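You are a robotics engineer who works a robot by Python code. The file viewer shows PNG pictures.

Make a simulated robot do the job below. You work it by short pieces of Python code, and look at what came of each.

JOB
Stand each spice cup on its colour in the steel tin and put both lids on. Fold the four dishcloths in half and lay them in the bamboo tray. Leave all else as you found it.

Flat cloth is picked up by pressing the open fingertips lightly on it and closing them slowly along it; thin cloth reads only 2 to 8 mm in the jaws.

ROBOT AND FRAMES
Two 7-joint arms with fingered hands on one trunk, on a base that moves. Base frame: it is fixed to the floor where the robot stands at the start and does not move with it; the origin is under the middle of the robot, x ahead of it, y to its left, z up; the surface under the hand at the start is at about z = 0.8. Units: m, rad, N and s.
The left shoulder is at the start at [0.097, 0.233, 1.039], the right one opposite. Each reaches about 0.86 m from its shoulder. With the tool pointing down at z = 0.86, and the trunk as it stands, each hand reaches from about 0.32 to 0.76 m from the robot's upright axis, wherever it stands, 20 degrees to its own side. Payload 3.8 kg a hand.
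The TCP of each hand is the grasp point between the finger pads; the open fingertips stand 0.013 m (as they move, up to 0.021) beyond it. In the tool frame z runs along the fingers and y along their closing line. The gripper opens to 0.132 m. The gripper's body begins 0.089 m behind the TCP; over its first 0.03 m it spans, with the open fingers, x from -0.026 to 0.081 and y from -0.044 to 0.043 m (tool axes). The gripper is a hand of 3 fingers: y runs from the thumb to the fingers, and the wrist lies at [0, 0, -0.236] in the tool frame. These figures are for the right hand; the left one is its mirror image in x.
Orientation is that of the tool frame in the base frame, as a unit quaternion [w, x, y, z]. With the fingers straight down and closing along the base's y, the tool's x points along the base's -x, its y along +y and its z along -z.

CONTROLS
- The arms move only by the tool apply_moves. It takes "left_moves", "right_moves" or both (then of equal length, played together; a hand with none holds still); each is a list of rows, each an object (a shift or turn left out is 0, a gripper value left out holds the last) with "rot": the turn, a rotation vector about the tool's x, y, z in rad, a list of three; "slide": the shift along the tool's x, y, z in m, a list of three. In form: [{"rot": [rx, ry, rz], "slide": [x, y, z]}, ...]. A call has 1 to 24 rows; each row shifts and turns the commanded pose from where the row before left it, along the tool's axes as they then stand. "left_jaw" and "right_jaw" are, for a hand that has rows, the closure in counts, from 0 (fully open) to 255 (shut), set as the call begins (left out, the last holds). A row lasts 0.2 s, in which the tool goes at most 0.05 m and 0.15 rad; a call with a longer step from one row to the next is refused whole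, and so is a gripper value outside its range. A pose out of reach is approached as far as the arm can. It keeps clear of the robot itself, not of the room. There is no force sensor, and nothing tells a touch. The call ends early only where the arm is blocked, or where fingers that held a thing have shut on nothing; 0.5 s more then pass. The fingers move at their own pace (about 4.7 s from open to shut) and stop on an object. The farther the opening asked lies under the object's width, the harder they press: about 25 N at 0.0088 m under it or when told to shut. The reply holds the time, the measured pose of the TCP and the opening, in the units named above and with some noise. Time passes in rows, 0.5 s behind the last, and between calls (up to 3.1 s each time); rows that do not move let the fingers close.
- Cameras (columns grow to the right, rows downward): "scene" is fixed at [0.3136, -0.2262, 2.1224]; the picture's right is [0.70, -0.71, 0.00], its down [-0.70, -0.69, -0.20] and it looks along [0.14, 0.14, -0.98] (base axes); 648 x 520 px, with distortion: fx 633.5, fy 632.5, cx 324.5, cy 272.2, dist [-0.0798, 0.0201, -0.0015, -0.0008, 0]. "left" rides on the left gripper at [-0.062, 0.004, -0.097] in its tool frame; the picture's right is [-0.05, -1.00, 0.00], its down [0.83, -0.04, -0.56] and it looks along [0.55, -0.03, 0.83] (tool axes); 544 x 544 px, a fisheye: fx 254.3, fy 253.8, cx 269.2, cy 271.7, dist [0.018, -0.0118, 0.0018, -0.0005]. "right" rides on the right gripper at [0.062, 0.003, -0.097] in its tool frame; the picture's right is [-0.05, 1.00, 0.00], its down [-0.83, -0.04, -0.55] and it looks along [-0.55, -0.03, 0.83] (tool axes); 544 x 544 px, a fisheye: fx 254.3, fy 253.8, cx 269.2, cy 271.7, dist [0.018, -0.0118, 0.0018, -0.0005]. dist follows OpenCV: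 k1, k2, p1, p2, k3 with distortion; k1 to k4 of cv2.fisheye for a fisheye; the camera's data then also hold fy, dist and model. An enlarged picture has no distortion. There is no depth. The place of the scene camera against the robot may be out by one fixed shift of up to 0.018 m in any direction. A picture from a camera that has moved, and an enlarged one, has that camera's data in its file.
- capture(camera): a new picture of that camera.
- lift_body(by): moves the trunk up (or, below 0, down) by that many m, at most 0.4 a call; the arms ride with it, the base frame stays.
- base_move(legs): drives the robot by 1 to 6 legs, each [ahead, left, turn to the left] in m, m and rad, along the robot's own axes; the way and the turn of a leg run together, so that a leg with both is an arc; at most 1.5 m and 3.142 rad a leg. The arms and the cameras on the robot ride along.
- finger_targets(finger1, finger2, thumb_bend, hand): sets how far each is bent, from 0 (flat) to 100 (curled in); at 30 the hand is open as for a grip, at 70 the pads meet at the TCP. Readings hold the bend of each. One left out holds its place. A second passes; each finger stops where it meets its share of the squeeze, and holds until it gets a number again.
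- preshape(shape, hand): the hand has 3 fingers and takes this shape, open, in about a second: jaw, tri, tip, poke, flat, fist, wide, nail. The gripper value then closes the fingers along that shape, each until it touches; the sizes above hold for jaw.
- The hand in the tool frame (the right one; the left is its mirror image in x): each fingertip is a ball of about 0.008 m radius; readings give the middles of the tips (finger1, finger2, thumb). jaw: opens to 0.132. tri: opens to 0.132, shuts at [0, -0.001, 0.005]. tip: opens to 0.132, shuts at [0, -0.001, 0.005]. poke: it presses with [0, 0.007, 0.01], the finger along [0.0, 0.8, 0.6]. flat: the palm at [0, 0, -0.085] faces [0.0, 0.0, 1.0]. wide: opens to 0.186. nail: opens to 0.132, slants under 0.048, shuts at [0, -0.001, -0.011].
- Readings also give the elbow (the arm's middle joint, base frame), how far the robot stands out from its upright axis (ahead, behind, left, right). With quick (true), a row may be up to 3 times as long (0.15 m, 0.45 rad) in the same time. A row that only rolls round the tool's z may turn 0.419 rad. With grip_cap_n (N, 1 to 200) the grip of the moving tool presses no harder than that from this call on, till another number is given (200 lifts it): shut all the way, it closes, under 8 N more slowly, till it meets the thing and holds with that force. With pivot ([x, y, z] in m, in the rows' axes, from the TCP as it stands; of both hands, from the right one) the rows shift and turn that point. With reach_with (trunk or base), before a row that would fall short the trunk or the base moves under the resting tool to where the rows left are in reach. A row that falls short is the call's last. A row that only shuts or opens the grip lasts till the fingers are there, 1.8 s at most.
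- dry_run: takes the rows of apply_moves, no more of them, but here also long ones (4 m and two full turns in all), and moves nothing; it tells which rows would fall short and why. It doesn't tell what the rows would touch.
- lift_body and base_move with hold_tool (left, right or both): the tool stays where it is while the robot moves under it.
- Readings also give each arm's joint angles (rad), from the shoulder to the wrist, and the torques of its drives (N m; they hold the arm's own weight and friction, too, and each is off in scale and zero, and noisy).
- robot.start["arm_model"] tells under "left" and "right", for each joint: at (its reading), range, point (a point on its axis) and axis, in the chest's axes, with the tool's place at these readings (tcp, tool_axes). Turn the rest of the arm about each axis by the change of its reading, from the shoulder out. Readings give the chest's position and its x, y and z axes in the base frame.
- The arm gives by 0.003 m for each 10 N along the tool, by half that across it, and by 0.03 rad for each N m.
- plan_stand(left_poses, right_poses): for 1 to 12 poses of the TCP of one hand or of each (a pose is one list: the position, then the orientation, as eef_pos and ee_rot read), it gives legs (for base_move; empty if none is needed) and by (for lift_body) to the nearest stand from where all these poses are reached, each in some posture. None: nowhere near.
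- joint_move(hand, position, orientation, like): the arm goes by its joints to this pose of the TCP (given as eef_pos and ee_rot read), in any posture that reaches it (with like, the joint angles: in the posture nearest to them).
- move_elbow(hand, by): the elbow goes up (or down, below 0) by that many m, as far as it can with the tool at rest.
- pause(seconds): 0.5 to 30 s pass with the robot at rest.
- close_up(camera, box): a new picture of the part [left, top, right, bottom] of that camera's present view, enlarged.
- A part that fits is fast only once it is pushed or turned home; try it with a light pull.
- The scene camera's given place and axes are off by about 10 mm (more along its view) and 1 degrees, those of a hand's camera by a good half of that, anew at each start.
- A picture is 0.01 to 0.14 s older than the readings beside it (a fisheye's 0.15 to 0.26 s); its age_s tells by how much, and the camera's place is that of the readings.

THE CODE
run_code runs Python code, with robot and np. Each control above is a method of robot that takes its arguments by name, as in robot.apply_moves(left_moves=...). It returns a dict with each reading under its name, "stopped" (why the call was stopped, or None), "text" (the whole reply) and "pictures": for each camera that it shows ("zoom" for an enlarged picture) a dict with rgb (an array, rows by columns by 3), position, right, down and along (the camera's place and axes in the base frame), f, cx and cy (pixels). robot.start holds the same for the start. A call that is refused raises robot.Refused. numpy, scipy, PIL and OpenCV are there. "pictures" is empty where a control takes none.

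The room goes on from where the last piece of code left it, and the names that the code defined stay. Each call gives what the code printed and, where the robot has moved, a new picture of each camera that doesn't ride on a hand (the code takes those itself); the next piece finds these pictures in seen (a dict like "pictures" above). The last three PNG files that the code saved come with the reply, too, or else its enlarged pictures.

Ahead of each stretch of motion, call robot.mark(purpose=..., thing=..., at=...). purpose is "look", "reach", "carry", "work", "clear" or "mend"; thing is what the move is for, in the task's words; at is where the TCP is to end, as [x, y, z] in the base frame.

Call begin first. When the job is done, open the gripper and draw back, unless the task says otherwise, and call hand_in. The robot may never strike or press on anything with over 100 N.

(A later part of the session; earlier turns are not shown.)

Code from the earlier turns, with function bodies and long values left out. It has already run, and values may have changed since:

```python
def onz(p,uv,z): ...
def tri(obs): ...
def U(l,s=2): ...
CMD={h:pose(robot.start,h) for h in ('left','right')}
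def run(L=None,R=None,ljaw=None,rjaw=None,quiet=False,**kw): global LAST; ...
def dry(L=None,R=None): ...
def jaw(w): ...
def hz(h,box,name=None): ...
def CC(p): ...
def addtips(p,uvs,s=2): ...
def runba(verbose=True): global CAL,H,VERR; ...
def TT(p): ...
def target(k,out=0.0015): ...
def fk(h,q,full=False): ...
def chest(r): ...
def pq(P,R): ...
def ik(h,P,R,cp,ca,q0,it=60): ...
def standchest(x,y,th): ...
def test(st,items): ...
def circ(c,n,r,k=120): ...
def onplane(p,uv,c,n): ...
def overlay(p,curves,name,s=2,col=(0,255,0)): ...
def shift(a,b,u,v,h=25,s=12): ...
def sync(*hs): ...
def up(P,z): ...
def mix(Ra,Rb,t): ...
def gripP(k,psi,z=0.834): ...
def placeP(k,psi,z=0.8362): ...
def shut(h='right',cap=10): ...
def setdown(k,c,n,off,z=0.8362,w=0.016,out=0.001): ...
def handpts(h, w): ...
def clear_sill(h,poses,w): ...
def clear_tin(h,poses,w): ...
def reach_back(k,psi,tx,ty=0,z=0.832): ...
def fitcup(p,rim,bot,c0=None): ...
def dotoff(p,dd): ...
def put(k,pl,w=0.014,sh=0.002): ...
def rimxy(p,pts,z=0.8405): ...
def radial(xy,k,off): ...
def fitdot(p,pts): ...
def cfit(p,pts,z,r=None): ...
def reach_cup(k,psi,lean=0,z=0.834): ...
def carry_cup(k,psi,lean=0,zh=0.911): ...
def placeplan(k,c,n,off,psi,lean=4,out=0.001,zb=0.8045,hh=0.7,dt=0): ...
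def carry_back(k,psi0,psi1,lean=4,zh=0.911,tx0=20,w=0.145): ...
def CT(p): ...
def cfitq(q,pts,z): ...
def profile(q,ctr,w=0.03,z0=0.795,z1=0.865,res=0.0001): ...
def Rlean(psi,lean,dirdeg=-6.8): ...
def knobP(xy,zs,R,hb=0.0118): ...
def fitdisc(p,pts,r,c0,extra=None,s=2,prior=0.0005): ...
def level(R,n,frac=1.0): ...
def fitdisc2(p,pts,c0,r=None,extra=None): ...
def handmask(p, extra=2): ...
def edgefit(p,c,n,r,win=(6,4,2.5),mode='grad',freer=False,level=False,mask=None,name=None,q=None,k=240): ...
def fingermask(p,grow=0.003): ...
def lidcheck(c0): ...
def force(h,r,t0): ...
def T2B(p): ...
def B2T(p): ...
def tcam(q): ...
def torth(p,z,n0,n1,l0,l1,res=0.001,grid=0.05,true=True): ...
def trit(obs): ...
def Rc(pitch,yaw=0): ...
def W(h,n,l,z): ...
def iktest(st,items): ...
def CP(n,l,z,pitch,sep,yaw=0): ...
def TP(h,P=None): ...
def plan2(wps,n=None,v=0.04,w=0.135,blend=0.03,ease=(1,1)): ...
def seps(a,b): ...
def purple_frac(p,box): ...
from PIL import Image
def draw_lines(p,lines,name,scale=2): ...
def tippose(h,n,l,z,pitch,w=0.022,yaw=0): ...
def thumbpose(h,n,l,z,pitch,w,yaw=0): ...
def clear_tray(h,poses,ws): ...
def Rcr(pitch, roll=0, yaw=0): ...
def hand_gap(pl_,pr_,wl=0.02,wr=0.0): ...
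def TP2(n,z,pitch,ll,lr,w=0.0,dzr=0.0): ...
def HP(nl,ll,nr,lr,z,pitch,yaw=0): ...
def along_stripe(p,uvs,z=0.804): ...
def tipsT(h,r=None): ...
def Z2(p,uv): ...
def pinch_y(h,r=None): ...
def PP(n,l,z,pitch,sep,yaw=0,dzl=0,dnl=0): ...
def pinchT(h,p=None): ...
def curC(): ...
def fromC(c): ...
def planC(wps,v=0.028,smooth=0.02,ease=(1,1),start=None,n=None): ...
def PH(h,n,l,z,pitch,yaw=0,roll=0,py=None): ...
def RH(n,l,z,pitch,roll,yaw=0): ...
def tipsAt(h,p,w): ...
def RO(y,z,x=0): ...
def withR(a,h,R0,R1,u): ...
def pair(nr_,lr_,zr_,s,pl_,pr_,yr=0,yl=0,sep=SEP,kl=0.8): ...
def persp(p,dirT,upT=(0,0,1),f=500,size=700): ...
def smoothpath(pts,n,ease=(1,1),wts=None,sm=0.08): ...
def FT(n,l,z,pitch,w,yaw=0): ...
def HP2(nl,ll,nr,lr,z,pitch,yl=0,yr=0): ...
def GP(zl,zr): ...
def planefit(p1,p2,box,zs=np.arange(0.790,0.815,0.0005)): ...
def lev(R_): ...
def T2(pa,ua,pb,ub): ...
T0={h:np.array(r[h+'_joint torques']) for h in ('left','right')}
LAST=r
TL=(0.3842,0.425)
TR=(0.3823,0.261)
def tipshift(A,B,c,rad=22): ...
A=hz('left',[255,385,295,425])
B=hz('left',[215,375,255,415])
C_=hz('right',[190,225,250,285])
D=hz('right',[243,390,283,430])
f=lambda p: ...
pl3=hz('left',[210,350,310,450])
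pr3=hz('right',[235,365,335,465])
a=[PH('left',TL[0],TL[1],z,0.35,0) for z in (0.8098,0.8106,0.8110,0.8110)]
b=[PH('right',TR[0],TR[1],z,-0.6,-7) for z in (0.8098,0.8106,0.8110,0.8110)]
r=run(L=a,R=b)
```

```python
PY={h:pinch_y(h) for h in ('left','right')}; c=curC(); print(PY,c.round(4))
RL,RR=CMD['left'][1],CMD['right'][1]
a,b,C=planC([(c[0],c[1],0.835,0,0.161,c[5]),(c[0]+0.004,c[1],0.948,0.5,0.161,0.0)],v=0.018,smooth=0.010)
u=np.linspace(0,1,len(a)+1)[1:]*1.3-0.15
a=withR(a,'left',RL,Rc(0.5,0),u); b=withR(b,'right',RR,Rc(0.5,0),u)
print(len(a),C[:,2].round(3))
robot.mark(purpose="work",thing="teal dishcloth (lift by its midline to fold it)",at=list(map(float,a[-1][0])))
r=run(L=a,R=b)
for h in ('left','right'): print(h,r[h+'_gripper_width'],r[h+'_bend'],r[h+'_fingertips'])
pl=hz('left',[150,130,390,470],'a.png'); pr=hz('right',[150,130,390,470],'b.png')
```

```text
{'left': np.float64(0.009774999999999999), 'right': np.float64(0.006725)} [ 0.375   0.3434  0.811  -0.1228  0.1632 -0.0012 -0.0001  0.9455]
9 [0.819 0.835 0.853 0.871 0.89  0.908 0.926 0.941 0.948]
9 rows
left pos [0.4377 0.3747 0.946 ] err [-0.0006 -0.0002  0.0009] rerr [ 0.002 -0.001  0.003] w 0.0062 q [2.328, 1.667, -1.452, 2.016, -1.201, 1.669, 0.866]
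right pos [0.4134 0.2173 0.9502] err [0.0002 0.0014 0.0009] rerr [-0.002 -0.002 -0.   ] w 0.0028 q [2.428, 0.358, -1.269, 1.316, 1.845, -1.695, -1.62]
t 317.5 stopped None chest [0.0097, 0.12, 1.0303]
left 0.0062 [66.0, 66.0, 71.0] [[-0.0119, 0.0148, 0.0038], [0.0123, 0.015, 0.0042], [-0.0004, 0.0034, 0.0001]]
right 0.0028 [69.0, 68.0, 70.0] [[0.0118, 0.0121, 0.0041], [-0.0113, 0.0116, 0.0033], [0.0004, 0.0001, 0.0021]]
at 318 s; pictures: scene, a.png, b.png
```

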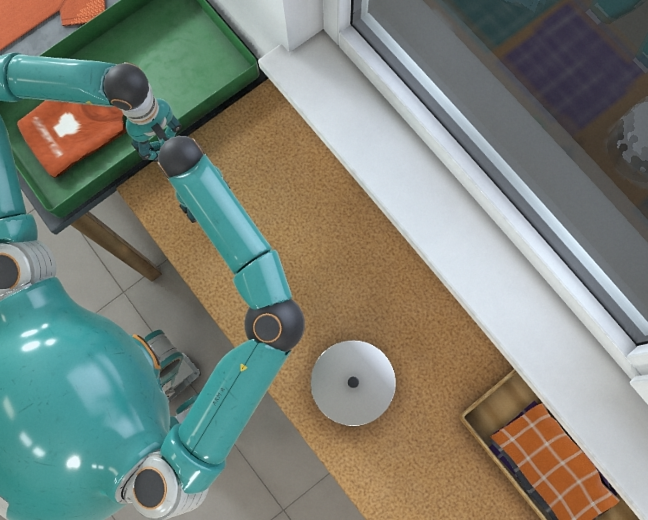

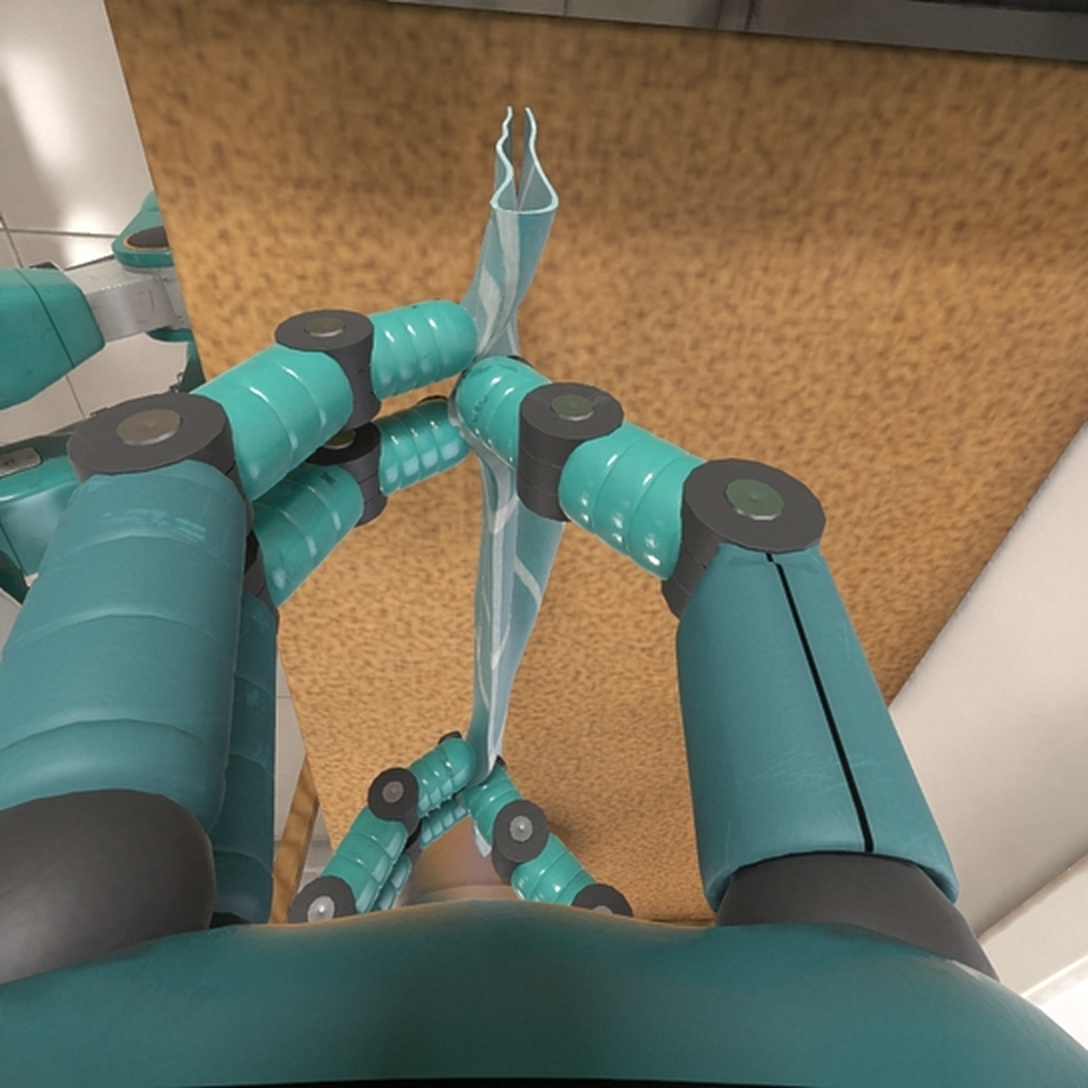

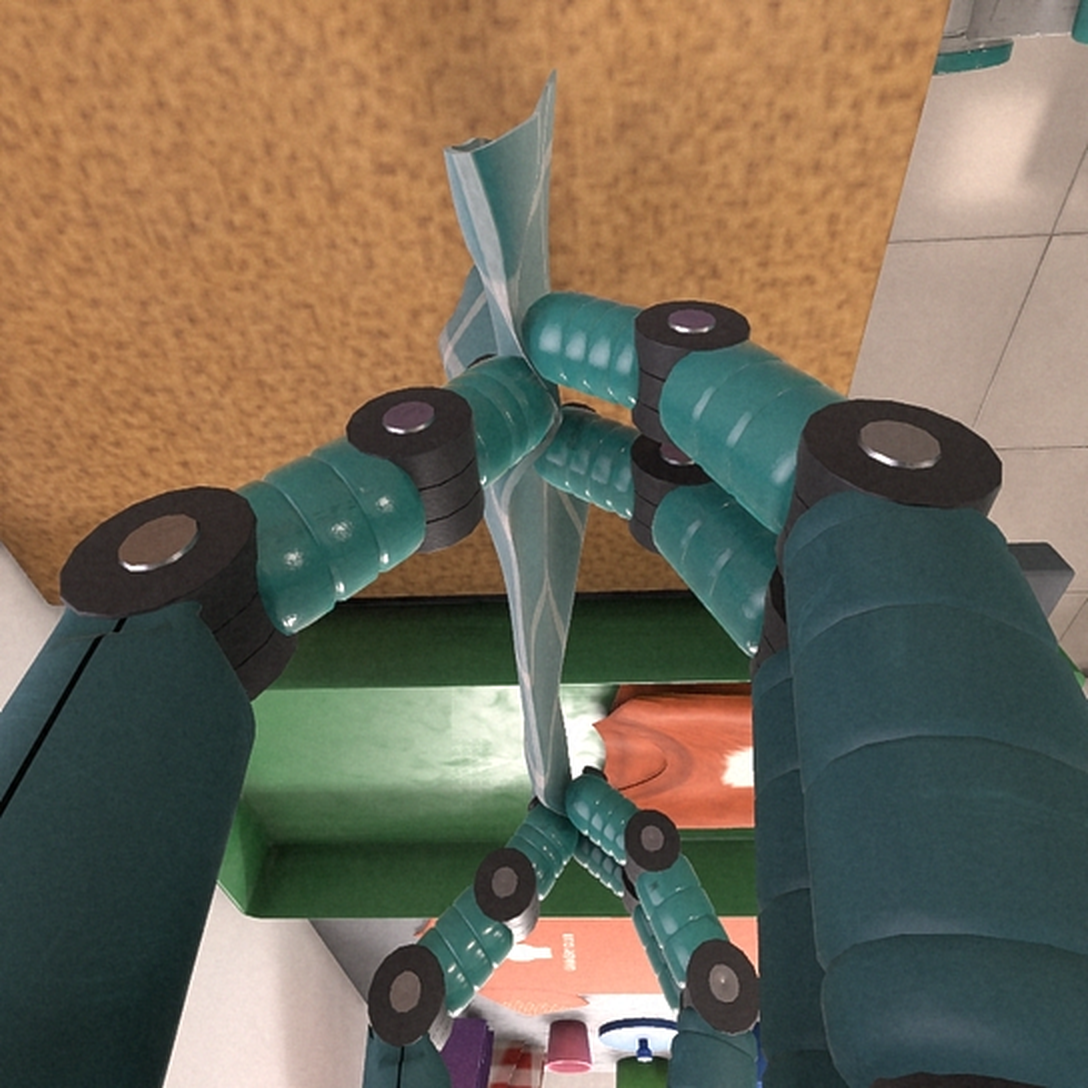

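```python
PY={h:pinch_y(h) for h in ('left','right')}
x,y,th=LAST['robot x, y, heading']; bt=B2T([x,y,0]); print(bt,curC().round(4))
S=0.161; LC=-0.555
l_end=bt[1]+(LC+0.475)
a,b,C=planC([(0.385,0.29,0.995,2,S),(0.395,0.17,1.025,6,S),(0.405,l_end,1.030,10,S)],v=0.032,smooth=0.04)
print(len(a),C[:,:4].round(3))
d=dry(L=a,R=b)
assert 'every row' in d['text']
robot.mark(purpose="carry",thing="folded teal dishcloth to the bamboo tray",at=list(map(float,W('left',0.62,LC+S/2,0.85))))
r=run(L=a,R=b)
for h in ('left','right'): print(h,r[h+'_gripper_width'],r[h+'_bend'])
print(r['stands out'],B2T(r['right_elbow']).round(3))
pl=hz('left',[150,130,390,470],'a.png'); pr=hz('right',[150,130,390,470],'b.png')
```

```text
[-0.05872967  0.11837891  0.        ] [ 0.3797  0.3434  0.948   0.5     0.161  -0.0001 -0.      0.    ]
12 [[ 0.381  0.333  0.957  0.795]
 [ 0.383  0.313  0.975  1.353]
 [ 0.385  0.288  0.993  2.077]
 [ 0.388  0.259  1.003  3.019]
 [ 0.39   0.229  1.01   4.024]
 [ 0.393  0.199  1.018  5.029]
 [ 0.395  0.169  1.024  6.022]
 [ 0.397  0.138  1.026  6.977]
 [ 0.4    0.107  1.027  7.922]
 [ 0.402  0.076  1.029  8.867]
 [ 0.404  0.051  1.03   9.622]
 [ 0.405  0.038  1.03  10.   ]]
every row is in reach
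left fingertips at the last pose, as now bent (base frame): [[0.414, 0.083, 1.022], [0.41, 0.059, 1.022], [0.424, 0.069, 1.029]]
right fingertips at the last pose, as now bent (base frame): [[0.39, -0.1, 1.026], [0.393, -0.077, 1.026], [0.403, -0.09, 1.03]]
12 rows
left pos [0.4257 0.0686 1.0292] err [-0.0015 -0.0004  0.0006] rerr [-0.005  0.003  0.002] w 0.0062 q [2.611, 0.824, -1.403, 1.662, -1.18, 1.641, 1.417]
right pos [ 0.4016 -0.0895  1.0323] err [-0.0004  0.0005  0.0001] rerr [-0.001 -0.001  0.002] w 0.0024 q [2.398, 1.281, -1.176, 1.936, 1.927, -1.798, -1.887]
t 321.4 stopped None chest [0.0098, 0.1201, 1.0301]
left 0.0062 [66.0, 66.0, 71.0]
right 0.0024 [69.0, 69.0, 70.0]
[0.51, 0.28, 0.34, 0.49] [ 0.268 -0.306  1.169]
at 322 s; pictures: scene, a.png, b.png
```

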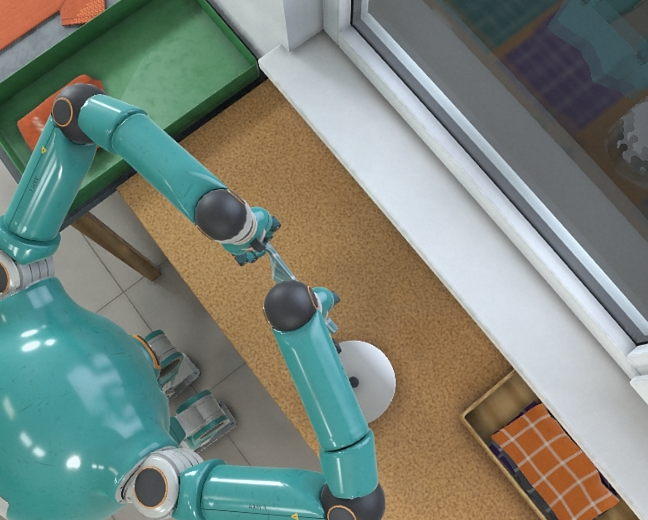

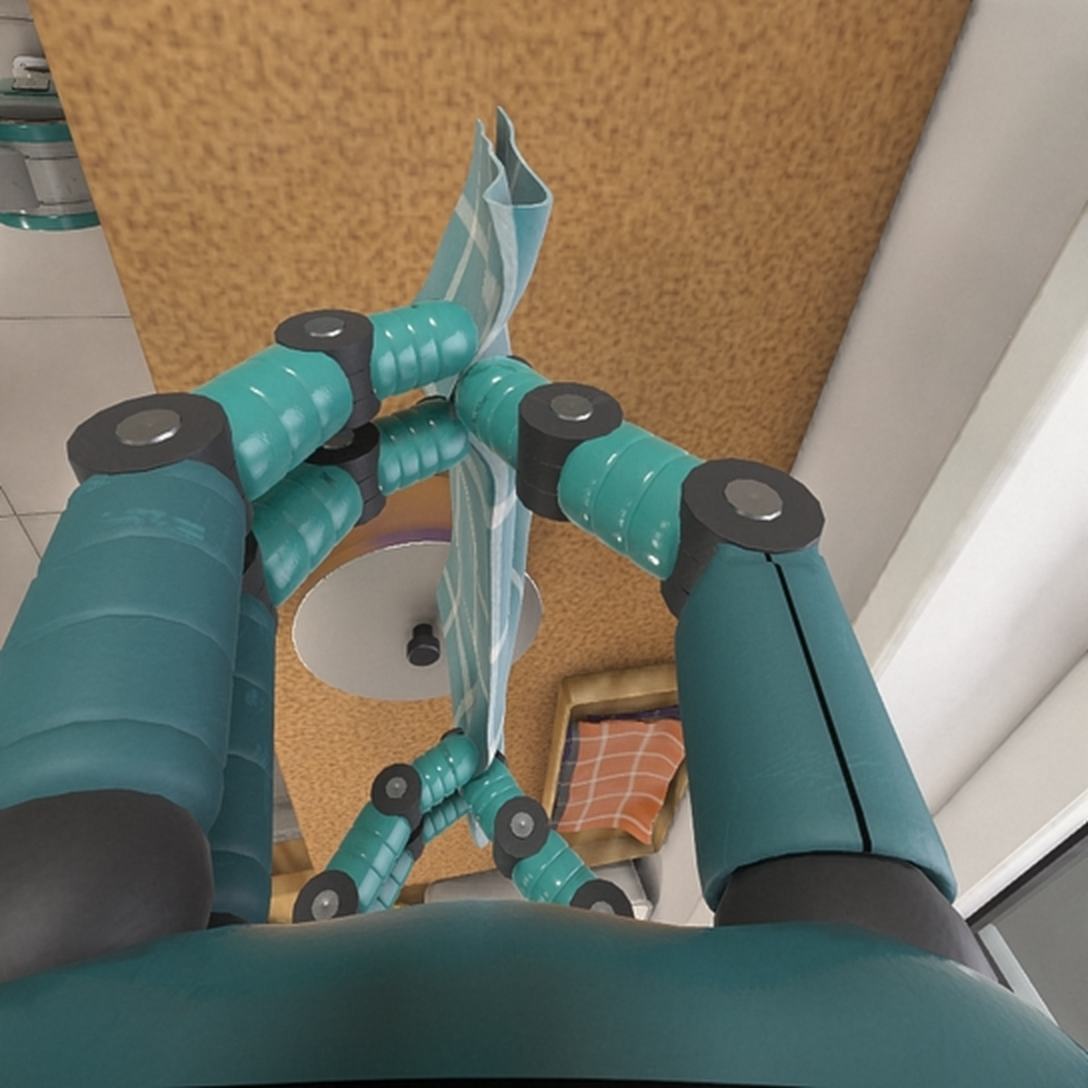

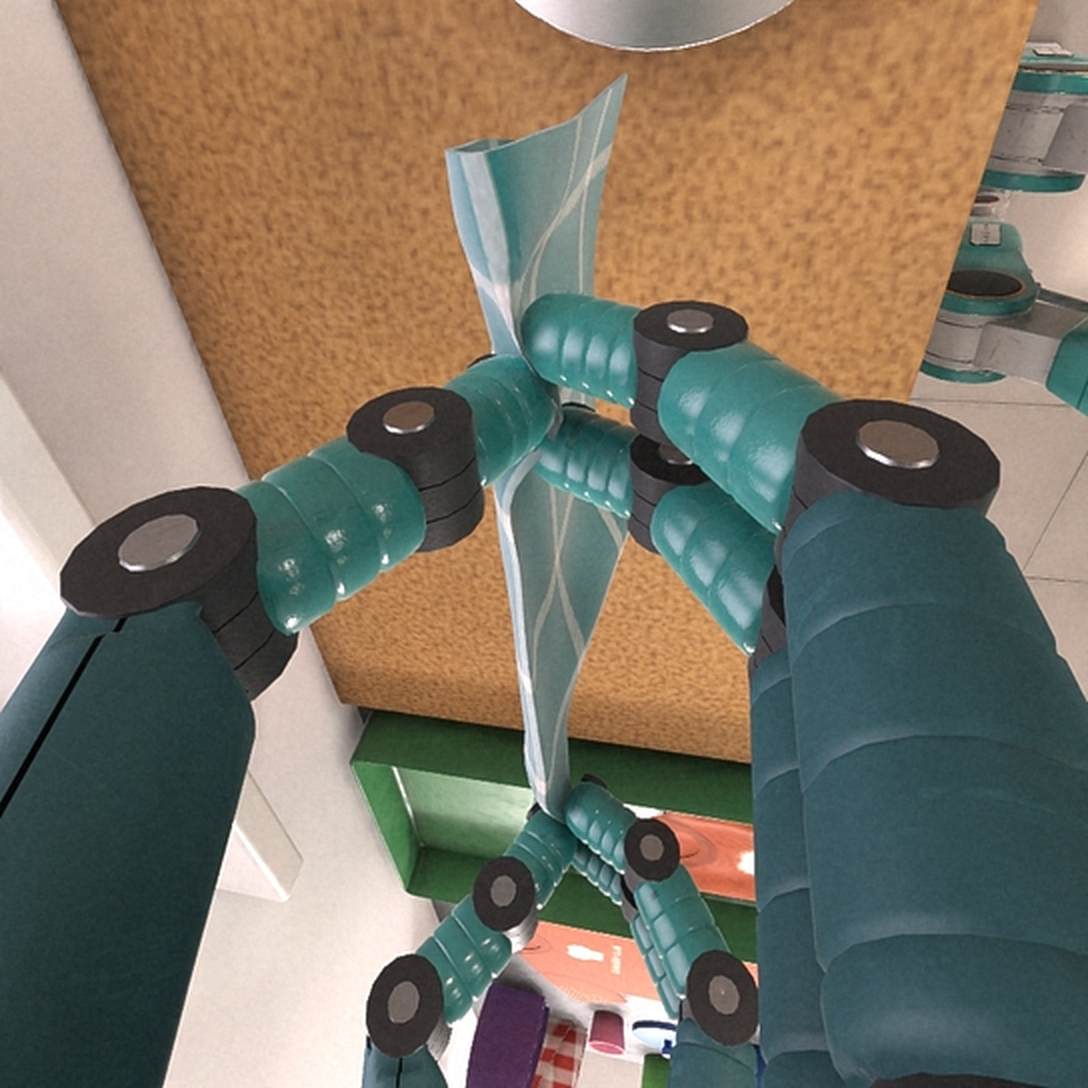

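```python
x,y,th=LAST['robot x, y, heading']; d=T2B([-0.055,-0.470,0])[:2]-np.array([x,y])
leg=[float(d@[np.cos(th),np.sin(th)]),float(d@[-np.sin(th),np.cos(th)]),0.0]; print(leg)
r=robot.base_move(legs=[leg]); LAST=r; sync(); print(r['stopped'],r['robot x, y, heading'],B2T([*r['robot x, y, heading'][:2],0]).round(4),r['time'],curC().round(4))
for h in ('left','right'): print(h,r[h+'_gripper_width'],r[h+'_bend'])
pl=hz('left',[150,100,470,470],'a.png'); pr=hz('right',[70,100,390,470],'b.png')
```

```text
[0.003916541406198624, -0.5883776957039938, 0.0]
None [-0.0999, -0.4613, -0.107] [-0.0446 -0.4699  0.    ] 327.9 [ 0.4124 -0.5468  1.0303 10.1653  0.1602 -0.0016  0.0005 -0.01  ]
left 0.0062 [66.0, 66.0, 71.0]
right 0.0024 [69.0, 69.0, 70.0]
at 328 s; pictures: scene, a.png, b.png
```

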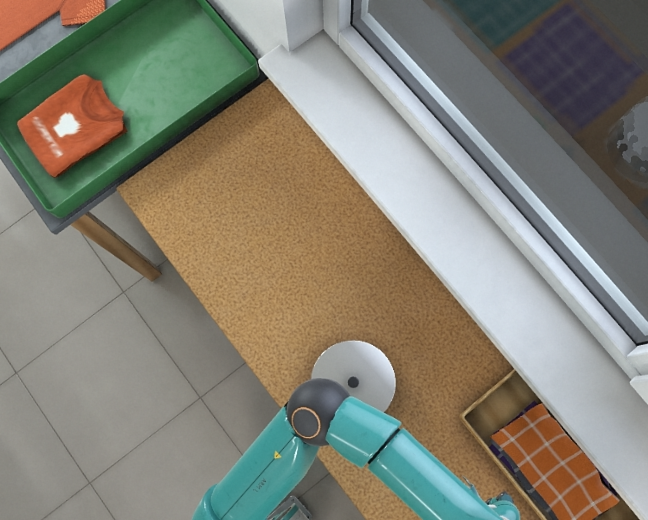

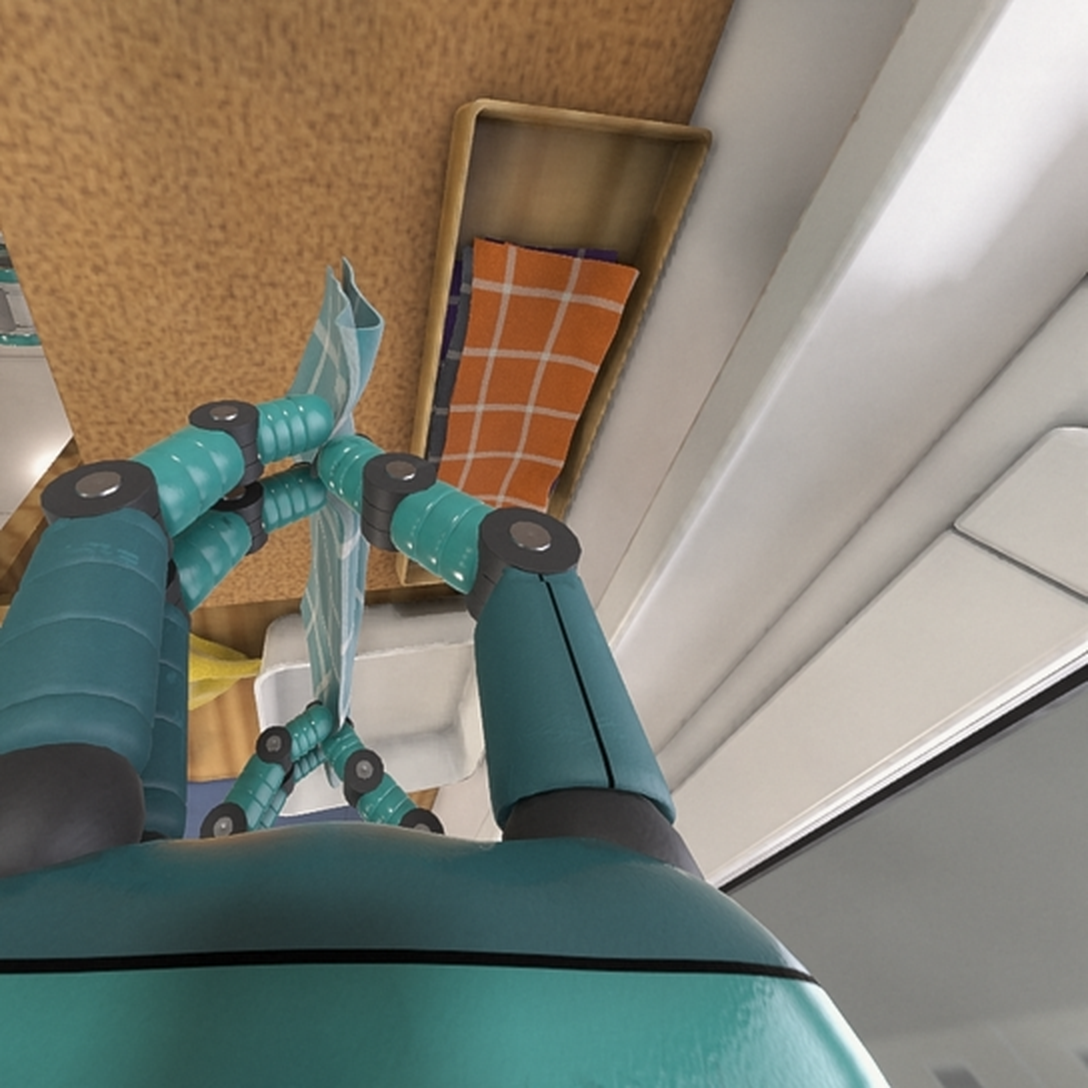

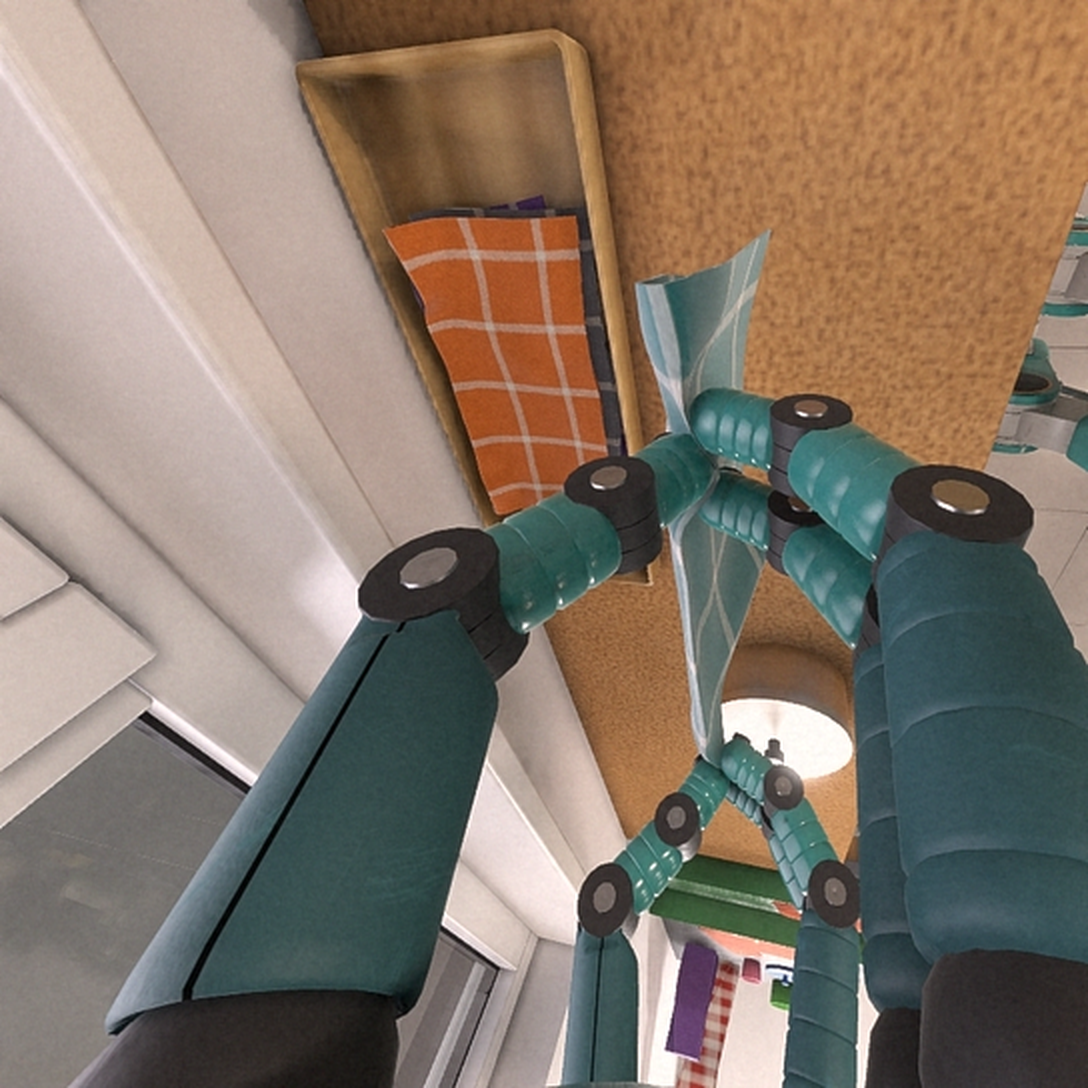

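```python
ql=tcam(CC(pl)); qr=tcam(CC(pr))
for nm,u1,u2 in [('near x3',[486,404],[565,392]),('far x3',[535,410],[510,386]),('near x2',[496,350],[575,447]),('far x2',[547,357],[524,442]),('near x4',[478,453],[553,329]),('far x4',[524,456],[491,326]),('far x5',[508,498],[478,255]),('crease L',[638,270],[497,516]),('crease x2',[598,366],[471,441]),('crease x3',[582,415],[453,386])]:
    X,e=tri([(ql,U([u1])),(qr,U([u2]))]); print(nm,X.round(4),np.round(e,4))
print('rim L',onz(ql,U([[472,104],[712,130]]),0.829).round(4).tolist(),'rim R',onz(qr,U([[567,35],[297,66]]),0.829).round(4).tolist())
print('orange corners',onz(ql,U([[476,238]]),0.822).round(3),onz(qr,U([[577,216],[385,229]]),0.824).round(3))
```

```text
near x3 [ 0.5693 -0.5478  0.8116] [0.0014 0.0014]
far x3 [ 0.6154 -0.5529  0.814 ] [0.0017 0.0017]
near x2 [ 0.5671 -0.4998  0.8169] [0.0006 0.0006]
far x2 [ 0.6118 -0.5043  0.8196] [0.0009 0.0009]
near x4 [ 0.5706 -0.5972  0.8094] [0.0038 0.0038]
far x4 [ 0.6176 -0.6006  0.8127] [0.0026 0.0026]
far x5 [ 0.6122 -0.649   0.8125] [0.0039 0.0039]
crease L [ 0.6494 -0.4352  0.84  ] [0.0007 0.0007]
crease x2 [ 0.6548 -0.5086  0.8286] [0.0014 0.0014]
crease x3 [ 0.6597 -0.5555  0.8216] [0.0003 0.0003]
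rim L [[0.5133, -0.3571, 0.829], [0.6743, -0.3549, 0.829]] rim R [[0.51, -0.748, 0.829], [0.6724, -0.7488, 0.829]]
orange corners [[ 0.532 -0.423  0.822]] [[ 0.524 -0.67   0.824]
 [ 0.662 -0.668  0.824]]
at 328 s; pictures: none, as the robot has not moved
```

```python
LC=-0.551; S=0.161
wps=[(0.44,LC,0.965,15,S),(0.475,LC,0.925,18,S),(0.52,LC,0.912,21,S),(0.558,LC,0.903,25,S),(0.583,LC,0.881,30,S),(0.603,LC,0.861,34,S),(0.613,LC,0.852,36,S)]
a,b,C=planC(wps,v=0.019,smooth=0.016)
print(len(a),C[:,:4].round(3))
for h,p in (('left',a),('right',b)): print(h,clear_sill(h,p,0.008).min(),clear_tray(h,p,[0.008]*len(p)).min())
assert min(clear_sill('right',b,0.008).min(),clear_sill('left',a,0.008).min())>=11
robot.mark(purpose="carry",thing="folded teal dishcloth into the bamboo tray",at=list(map(float,a[-1][0])))
r=run(L=a,R=b)
for h in ('left','right'): print(h,r[h+'_gripper_width'],r[h+'_bend'])
pl=hz('left',[60,110,400,470],'a.png'); pr=hz('right',[140,110,480,470],'b.png')
```

```text
17 [[ 0.416 -0.547  1.023 10.727]
 [ 0.422 -0.548  1.008 11.788]
 [ 0.429 -0.549  0.992 13.037]
 [ 0.436 -0.55   0.975 14.285]
 [ 0.445 -0.551  0.959 15.442]
 [ 0.457 -0.551  0.945 16.483]
 [ 0.469 -0.551  0.931 17.524]
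 [ 0.485 -0.551  0.922 18.638]
 [ 0.502 -0.551  0.917 19.817]
 [ 0.52  -0.551  0.912 21.086]
 [ 0.538 -0.551  0.908 22.88 ]
 [ 0.555 -0.551  0.903 24.832]
 [ 0.57  -0.551  0.892 27.421]
 [ 0.584 -0.551  0.88  30.158]
 [ 0.597 -0.551  0.867 32.779]
 [ 0.608 -0.551  0.857 34.908]
 [ 0.613 -0.551  0.852 36.   ]]
left 8 40
right 9 37
Traceback (most recent call last):
  File "code259", line 7, in <module>
    assert min(clear_sill('right',b,0.008).min(),clear_sill('left',a,0.008).min())>=11
           ^^^^^^^^^^^^^^^^^^^^^^^^^^^^^^^^^^^^^^^^^^^^^^^^^^^^^^^^^^^^^^^^^^^^^^^^^^^
AssertionError
at 328 s; pictures: none, as the robot has not moved
```

```python
print(clear_sill('left',a,0.008),clear_sill('right',b,0.008))
wps=[(0.44,LC,0.965,17,S),(0.475,LC,0.925,22,S),(0.52,LC,0.912,26,S),(0.558,LC,0.902,31,S),(0.583,LC,0.879,35,S),(0.602,LC,0.860,37,S),(0.612,LC,0.851,39,S)]
a,b,C=planC(wps,v=0.019,smooth=0.016)
for h,p in (('left',a),('right',b)): print(h,clear_sill(h,p,0.008),clear_tray(h,p,[0.008]*len(p)).min())
d=dry(L=a,R=b)
```

```text
[179 168 156 145 133 120 108  94  77  61  45  30  18   8   8  11  13] [185 174 162 152 140 127 114 100  83  67  51  35  24  13   9  12  14]
left [179 169 158 147 136 124 112  98  83  67  52  37  25  14  11  14  16] 36
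right [185 175 164 154 143 130 118 104  88  73  57  42  30  20  13  15  17] 33
every row is in reach
left fingertips at the last pose, as now bent (base frame): [[0.554, -0.527, 0.841], [0.55, -0.551, 0.84], [0.559, -0.54, 0.852]]
right fingertips at the last pose, as now bent (base frame): [[0.529, -0.711, 0.845], [0.532, -0.687, 0.845], [0.538, -0.7, 0.854]]
at 329 s; pictures: scene
```

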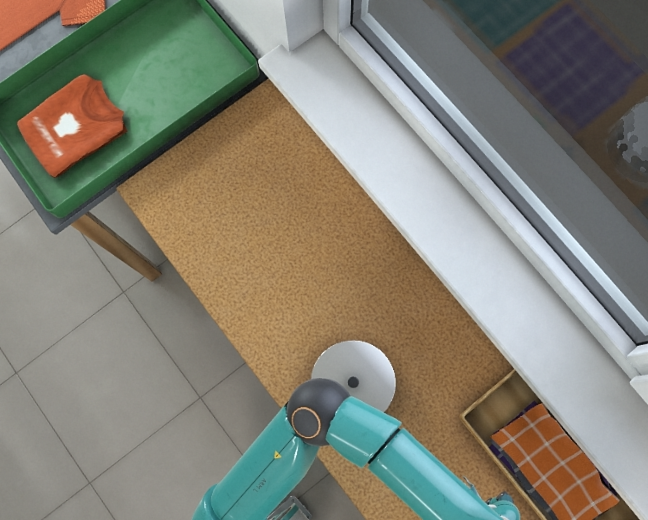

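```python
wps=[(0.44,LC,0.965,17,S),(0.475,LC,0.925,22,S),(0.52,LC,0.911,26,S),(0.557,LC,0.900,31,S),(0.581,LC,0.877,36,S),(0.601,LC,0.858,38,S),(0.612,LC,0.8505,39,S)]
a,b,C=planC(wps,v=0.019,smooth=0.016)
m=min(clear_sill('right',b,0.008).min(),clear_sill('left',a,0.008).min()); print(m); assert m>=12
robot.mark(purpose="carry",thing="folded teal dishcloth into the bamboo tray",at=list(map(float,a[-1][0])))
r=run(L=a,R=b)
for h in ('left','right'): print(h,r[h+'_gripper_width'],r[h+'_bend'])
pl=hz('left',[60,110,400,470],'a.png'); pr=hz('right',[140,110,480,470],'b.png')
```

```text
14
17 rows
left pos [ 0.5598 -0.5427  0.8533] err [-0.0012 -0.0022  0.    ] rerr [0.001 0.004 0.002] w 0.006 q [2.316, 0.67, -1.71, 1.538, -1.995, 1.159, 1.536]
right pos [ 0.5355 -0.6984  0.8553] err [-0.001   0.0012 -0.0002] rerr [-0.001  0.007 -0.   ] w 0.0022 q [1.988, 1.171, -1.374, 1.855, 1.009, -1.227, -1.855]
t 332.8 stopped None chest [-0.0515, -0.4631, 1.0301]
left 0.006 [67.0, 66.0, 71.0]
right 0.0022 [68.0, 68.0, 70.0]
at 333 s; pictures: scene, a.png, b.png
```

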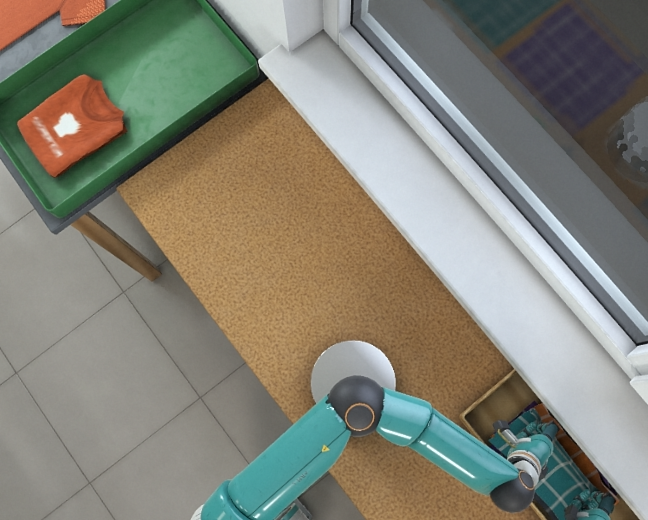

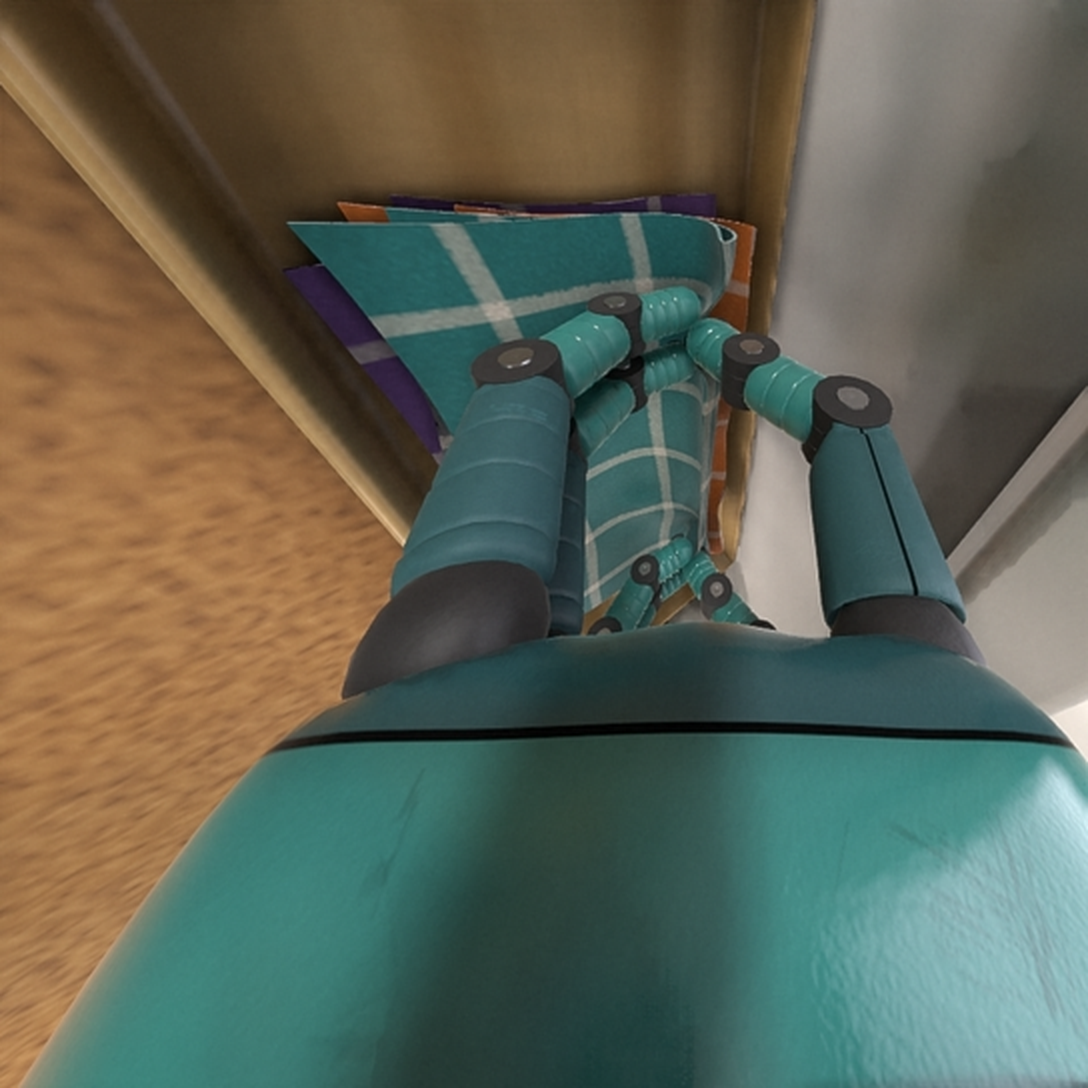

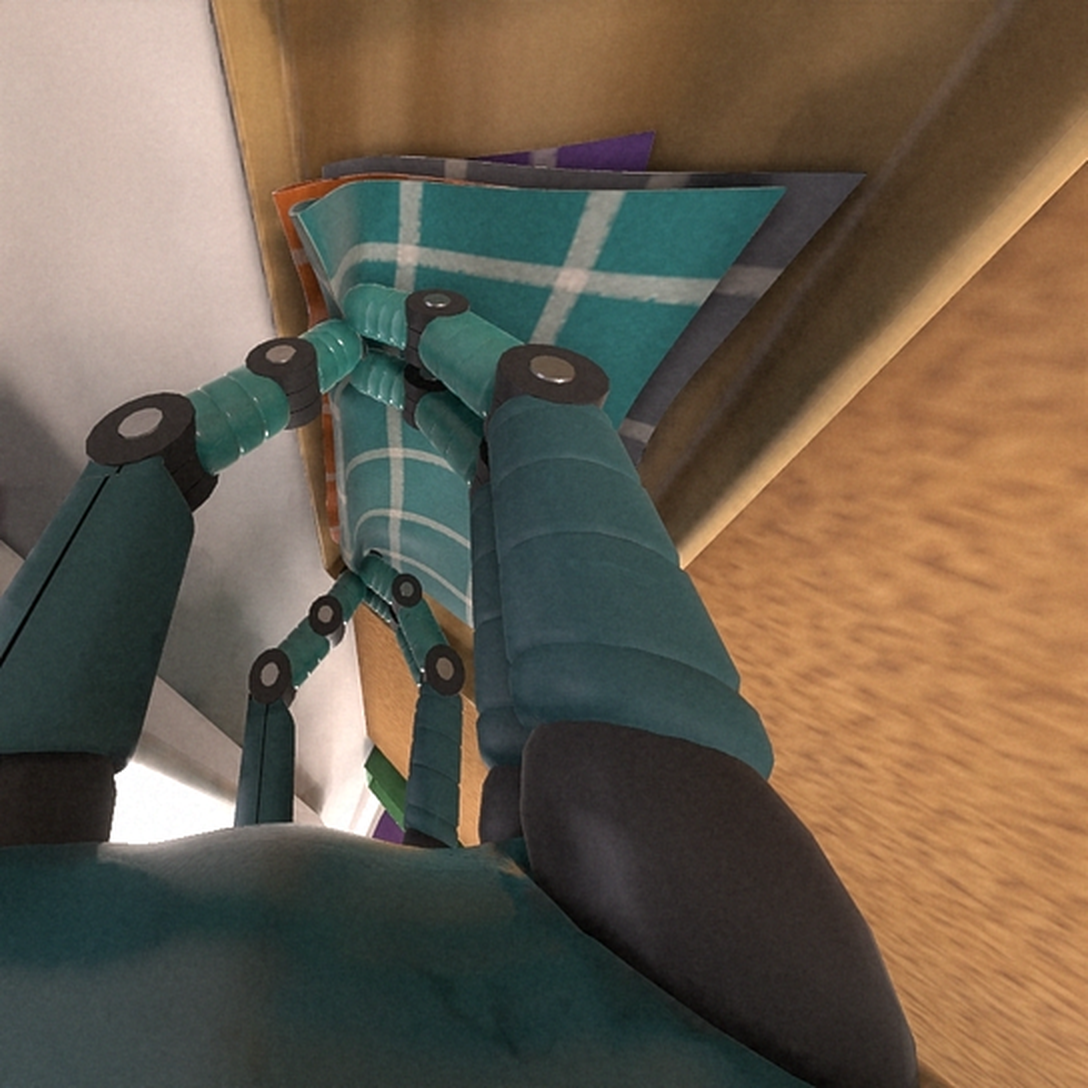

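```python
ql=tcam(CC(pl)); qr=tcam(CC(pr))
print('L top/low',onz(ql,U([[288,223],[386,209],[337,203],[453,206]]),0.821).round(3).tolist(),'R top',onz(qr,U([[785,188]]),0.821).round(3))
a,b,C=planC([(0.622,LC,0.848,41.5,S)],n=3,smooth=0.002,ease=(0,0))
a+=[a[-1]]; b+=[b[-1]]
print([ (h,clear_sill(h,p,0.02),clear_tray(h,p,[0.02]*len(p)).min()) for h,p in (('left',a),('right',b))])
assert min(clear_sill('right',b,0.02).min(),clear_sill('left',a,0.02).min())>=11
robot.mark(purpose="clear",thing="folded teal dishcloth",at=list(map(float,a[-1][0])))
r=run(L=a,R=b,ljaw=jaw(0.02),rjaw=jaw(0.02))
pl=hz('left',[60,110,400,470],'a.png'); pr=hz('right',[140,110,480,470],'b.png')
```

```text
L top/low [[0.53, -0.428, 0.821], [0.546, -0.427, 0.821], [0.539, -0.425, 0.821], [0.558, -0.427, 0.821]] R top [[ 0.532 -0.675  0.821]]
[('left', array([15, 15, 15, 15]), np.int64(37)), ('right', array([16, 15, 15, 15]), np.int64(33))]
4 rows
left pos [ 0.571  -0.5413  0.8506] err [ 0.0003  0.0003 -0.0005] rerr [ 0.004 -0.001 -0.001] w 0.02 q [2.304, 0.667, -1.726, 1.532, -2.059, 1.141, 1.564]
right pos [ 0.5462 -0.7007  0.8528] err [-0.0001  0.     -0.0004] rerr [ 0.002  0.005 -0.   ] w 0.0197 q [1.969, 1.166, -1.377, 1.843, 0.946, -1.196, -1.836]
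t 334.0 stopped None chest [-0.0515, -0.4631, 1.0301]
at 334 s; pictures: scene, a.png, b.png
```

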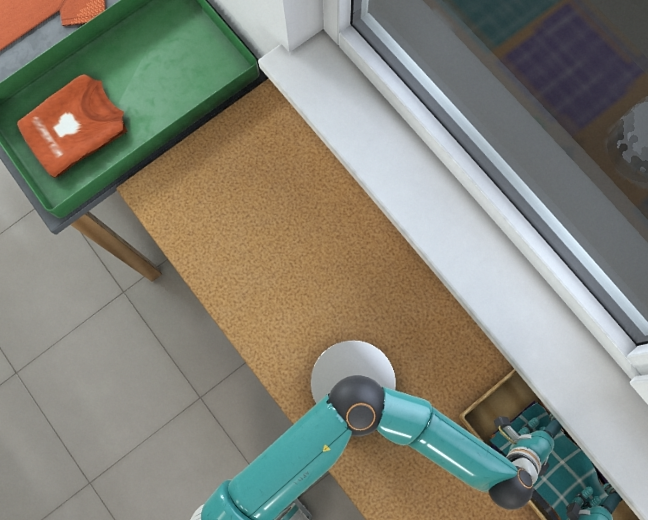

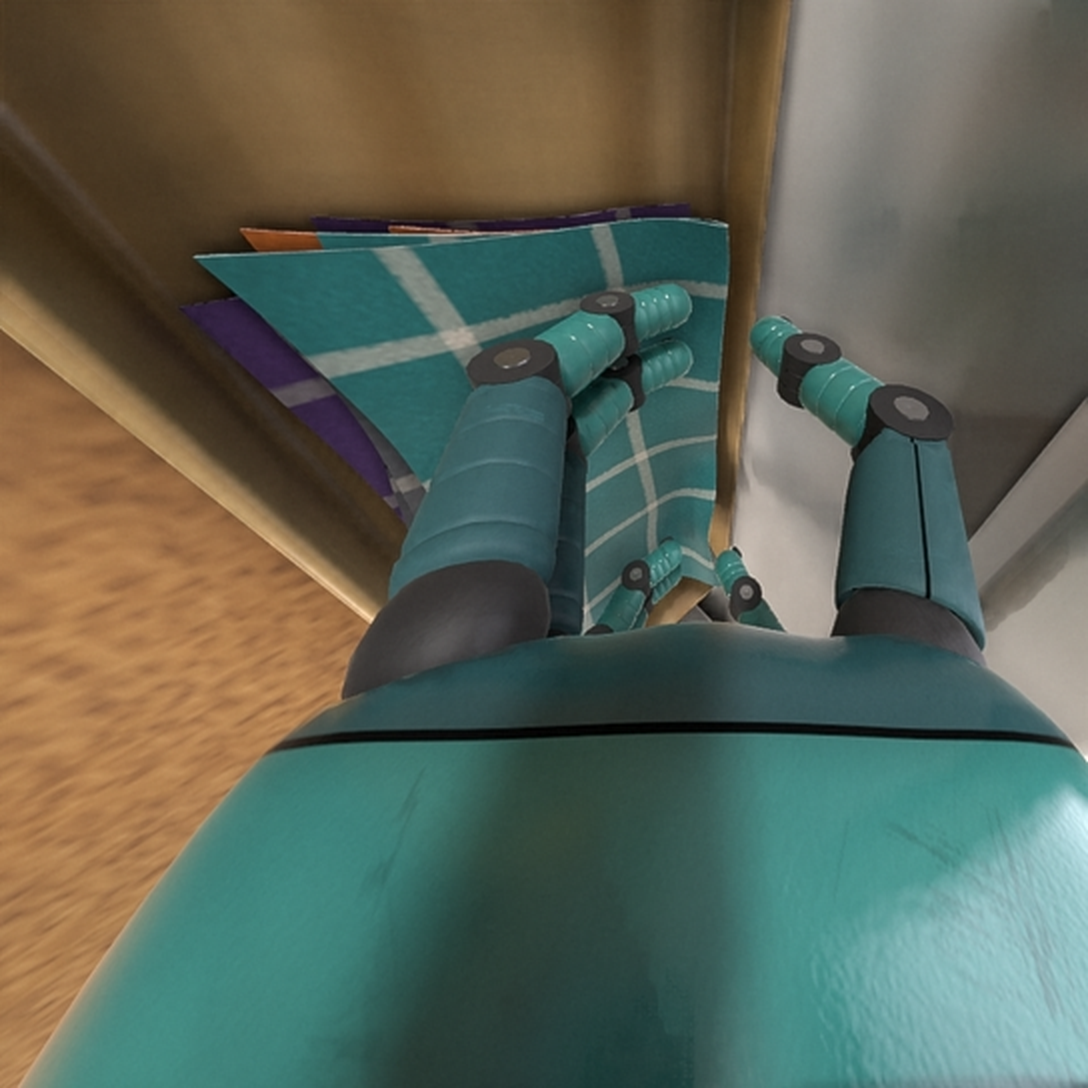

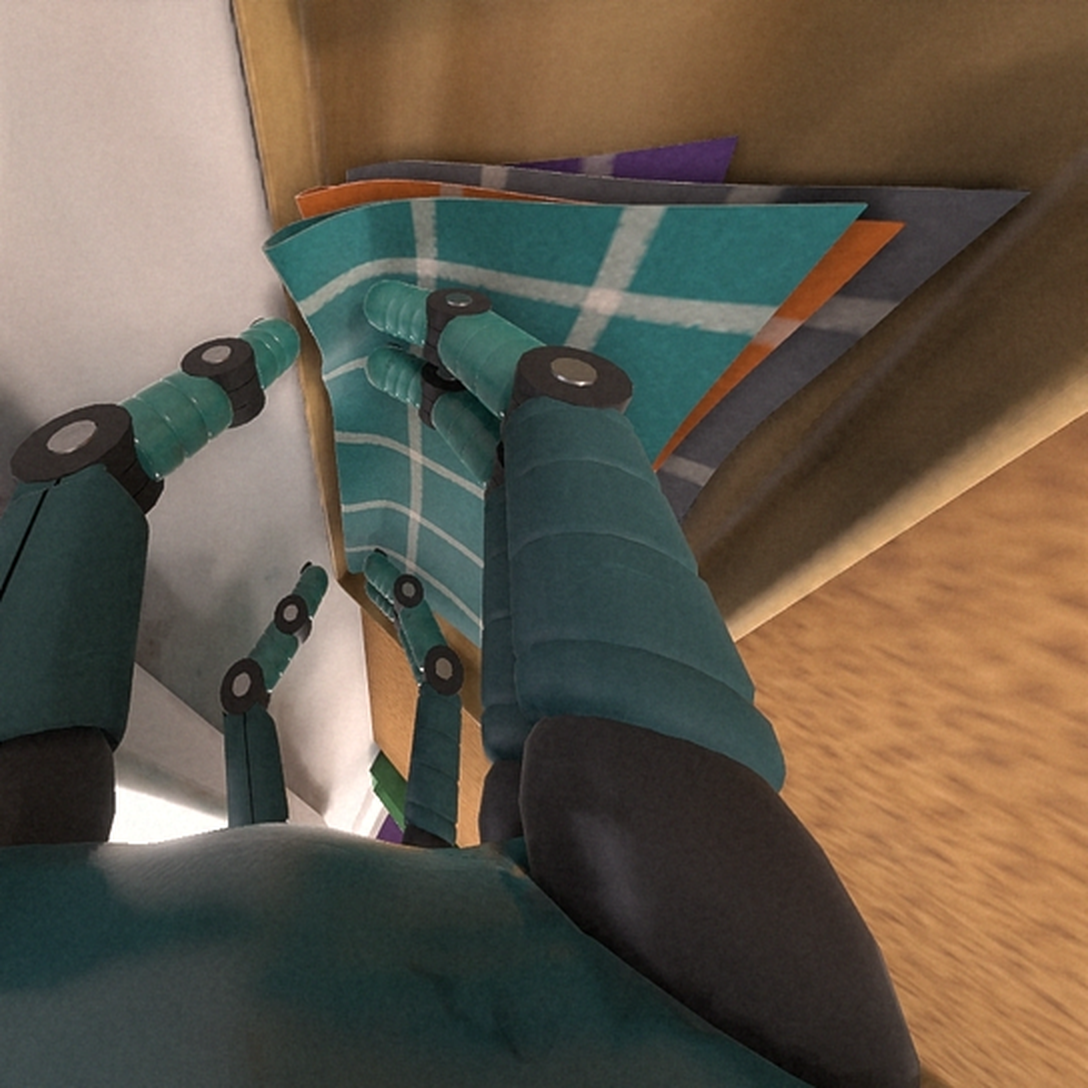

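```python
pl=hz('left',[230,160,330,300],'a.png'); pl2=hz('left',[230,290,330,430]); pr=hz('right',[190,160,290,300]); pr2=hz('right',[210,290,310,430])
Image.fromarray(np.vstack([np.hstack([pl['rgb'],pr['rgb']]),np.hstack([pl2['rgb'],pr2['rgb']])])).save('a.png')
print(pl['rgb'].shape)
```

```text
(544, 544, 3)
at 334 s; pictures: a.png
```

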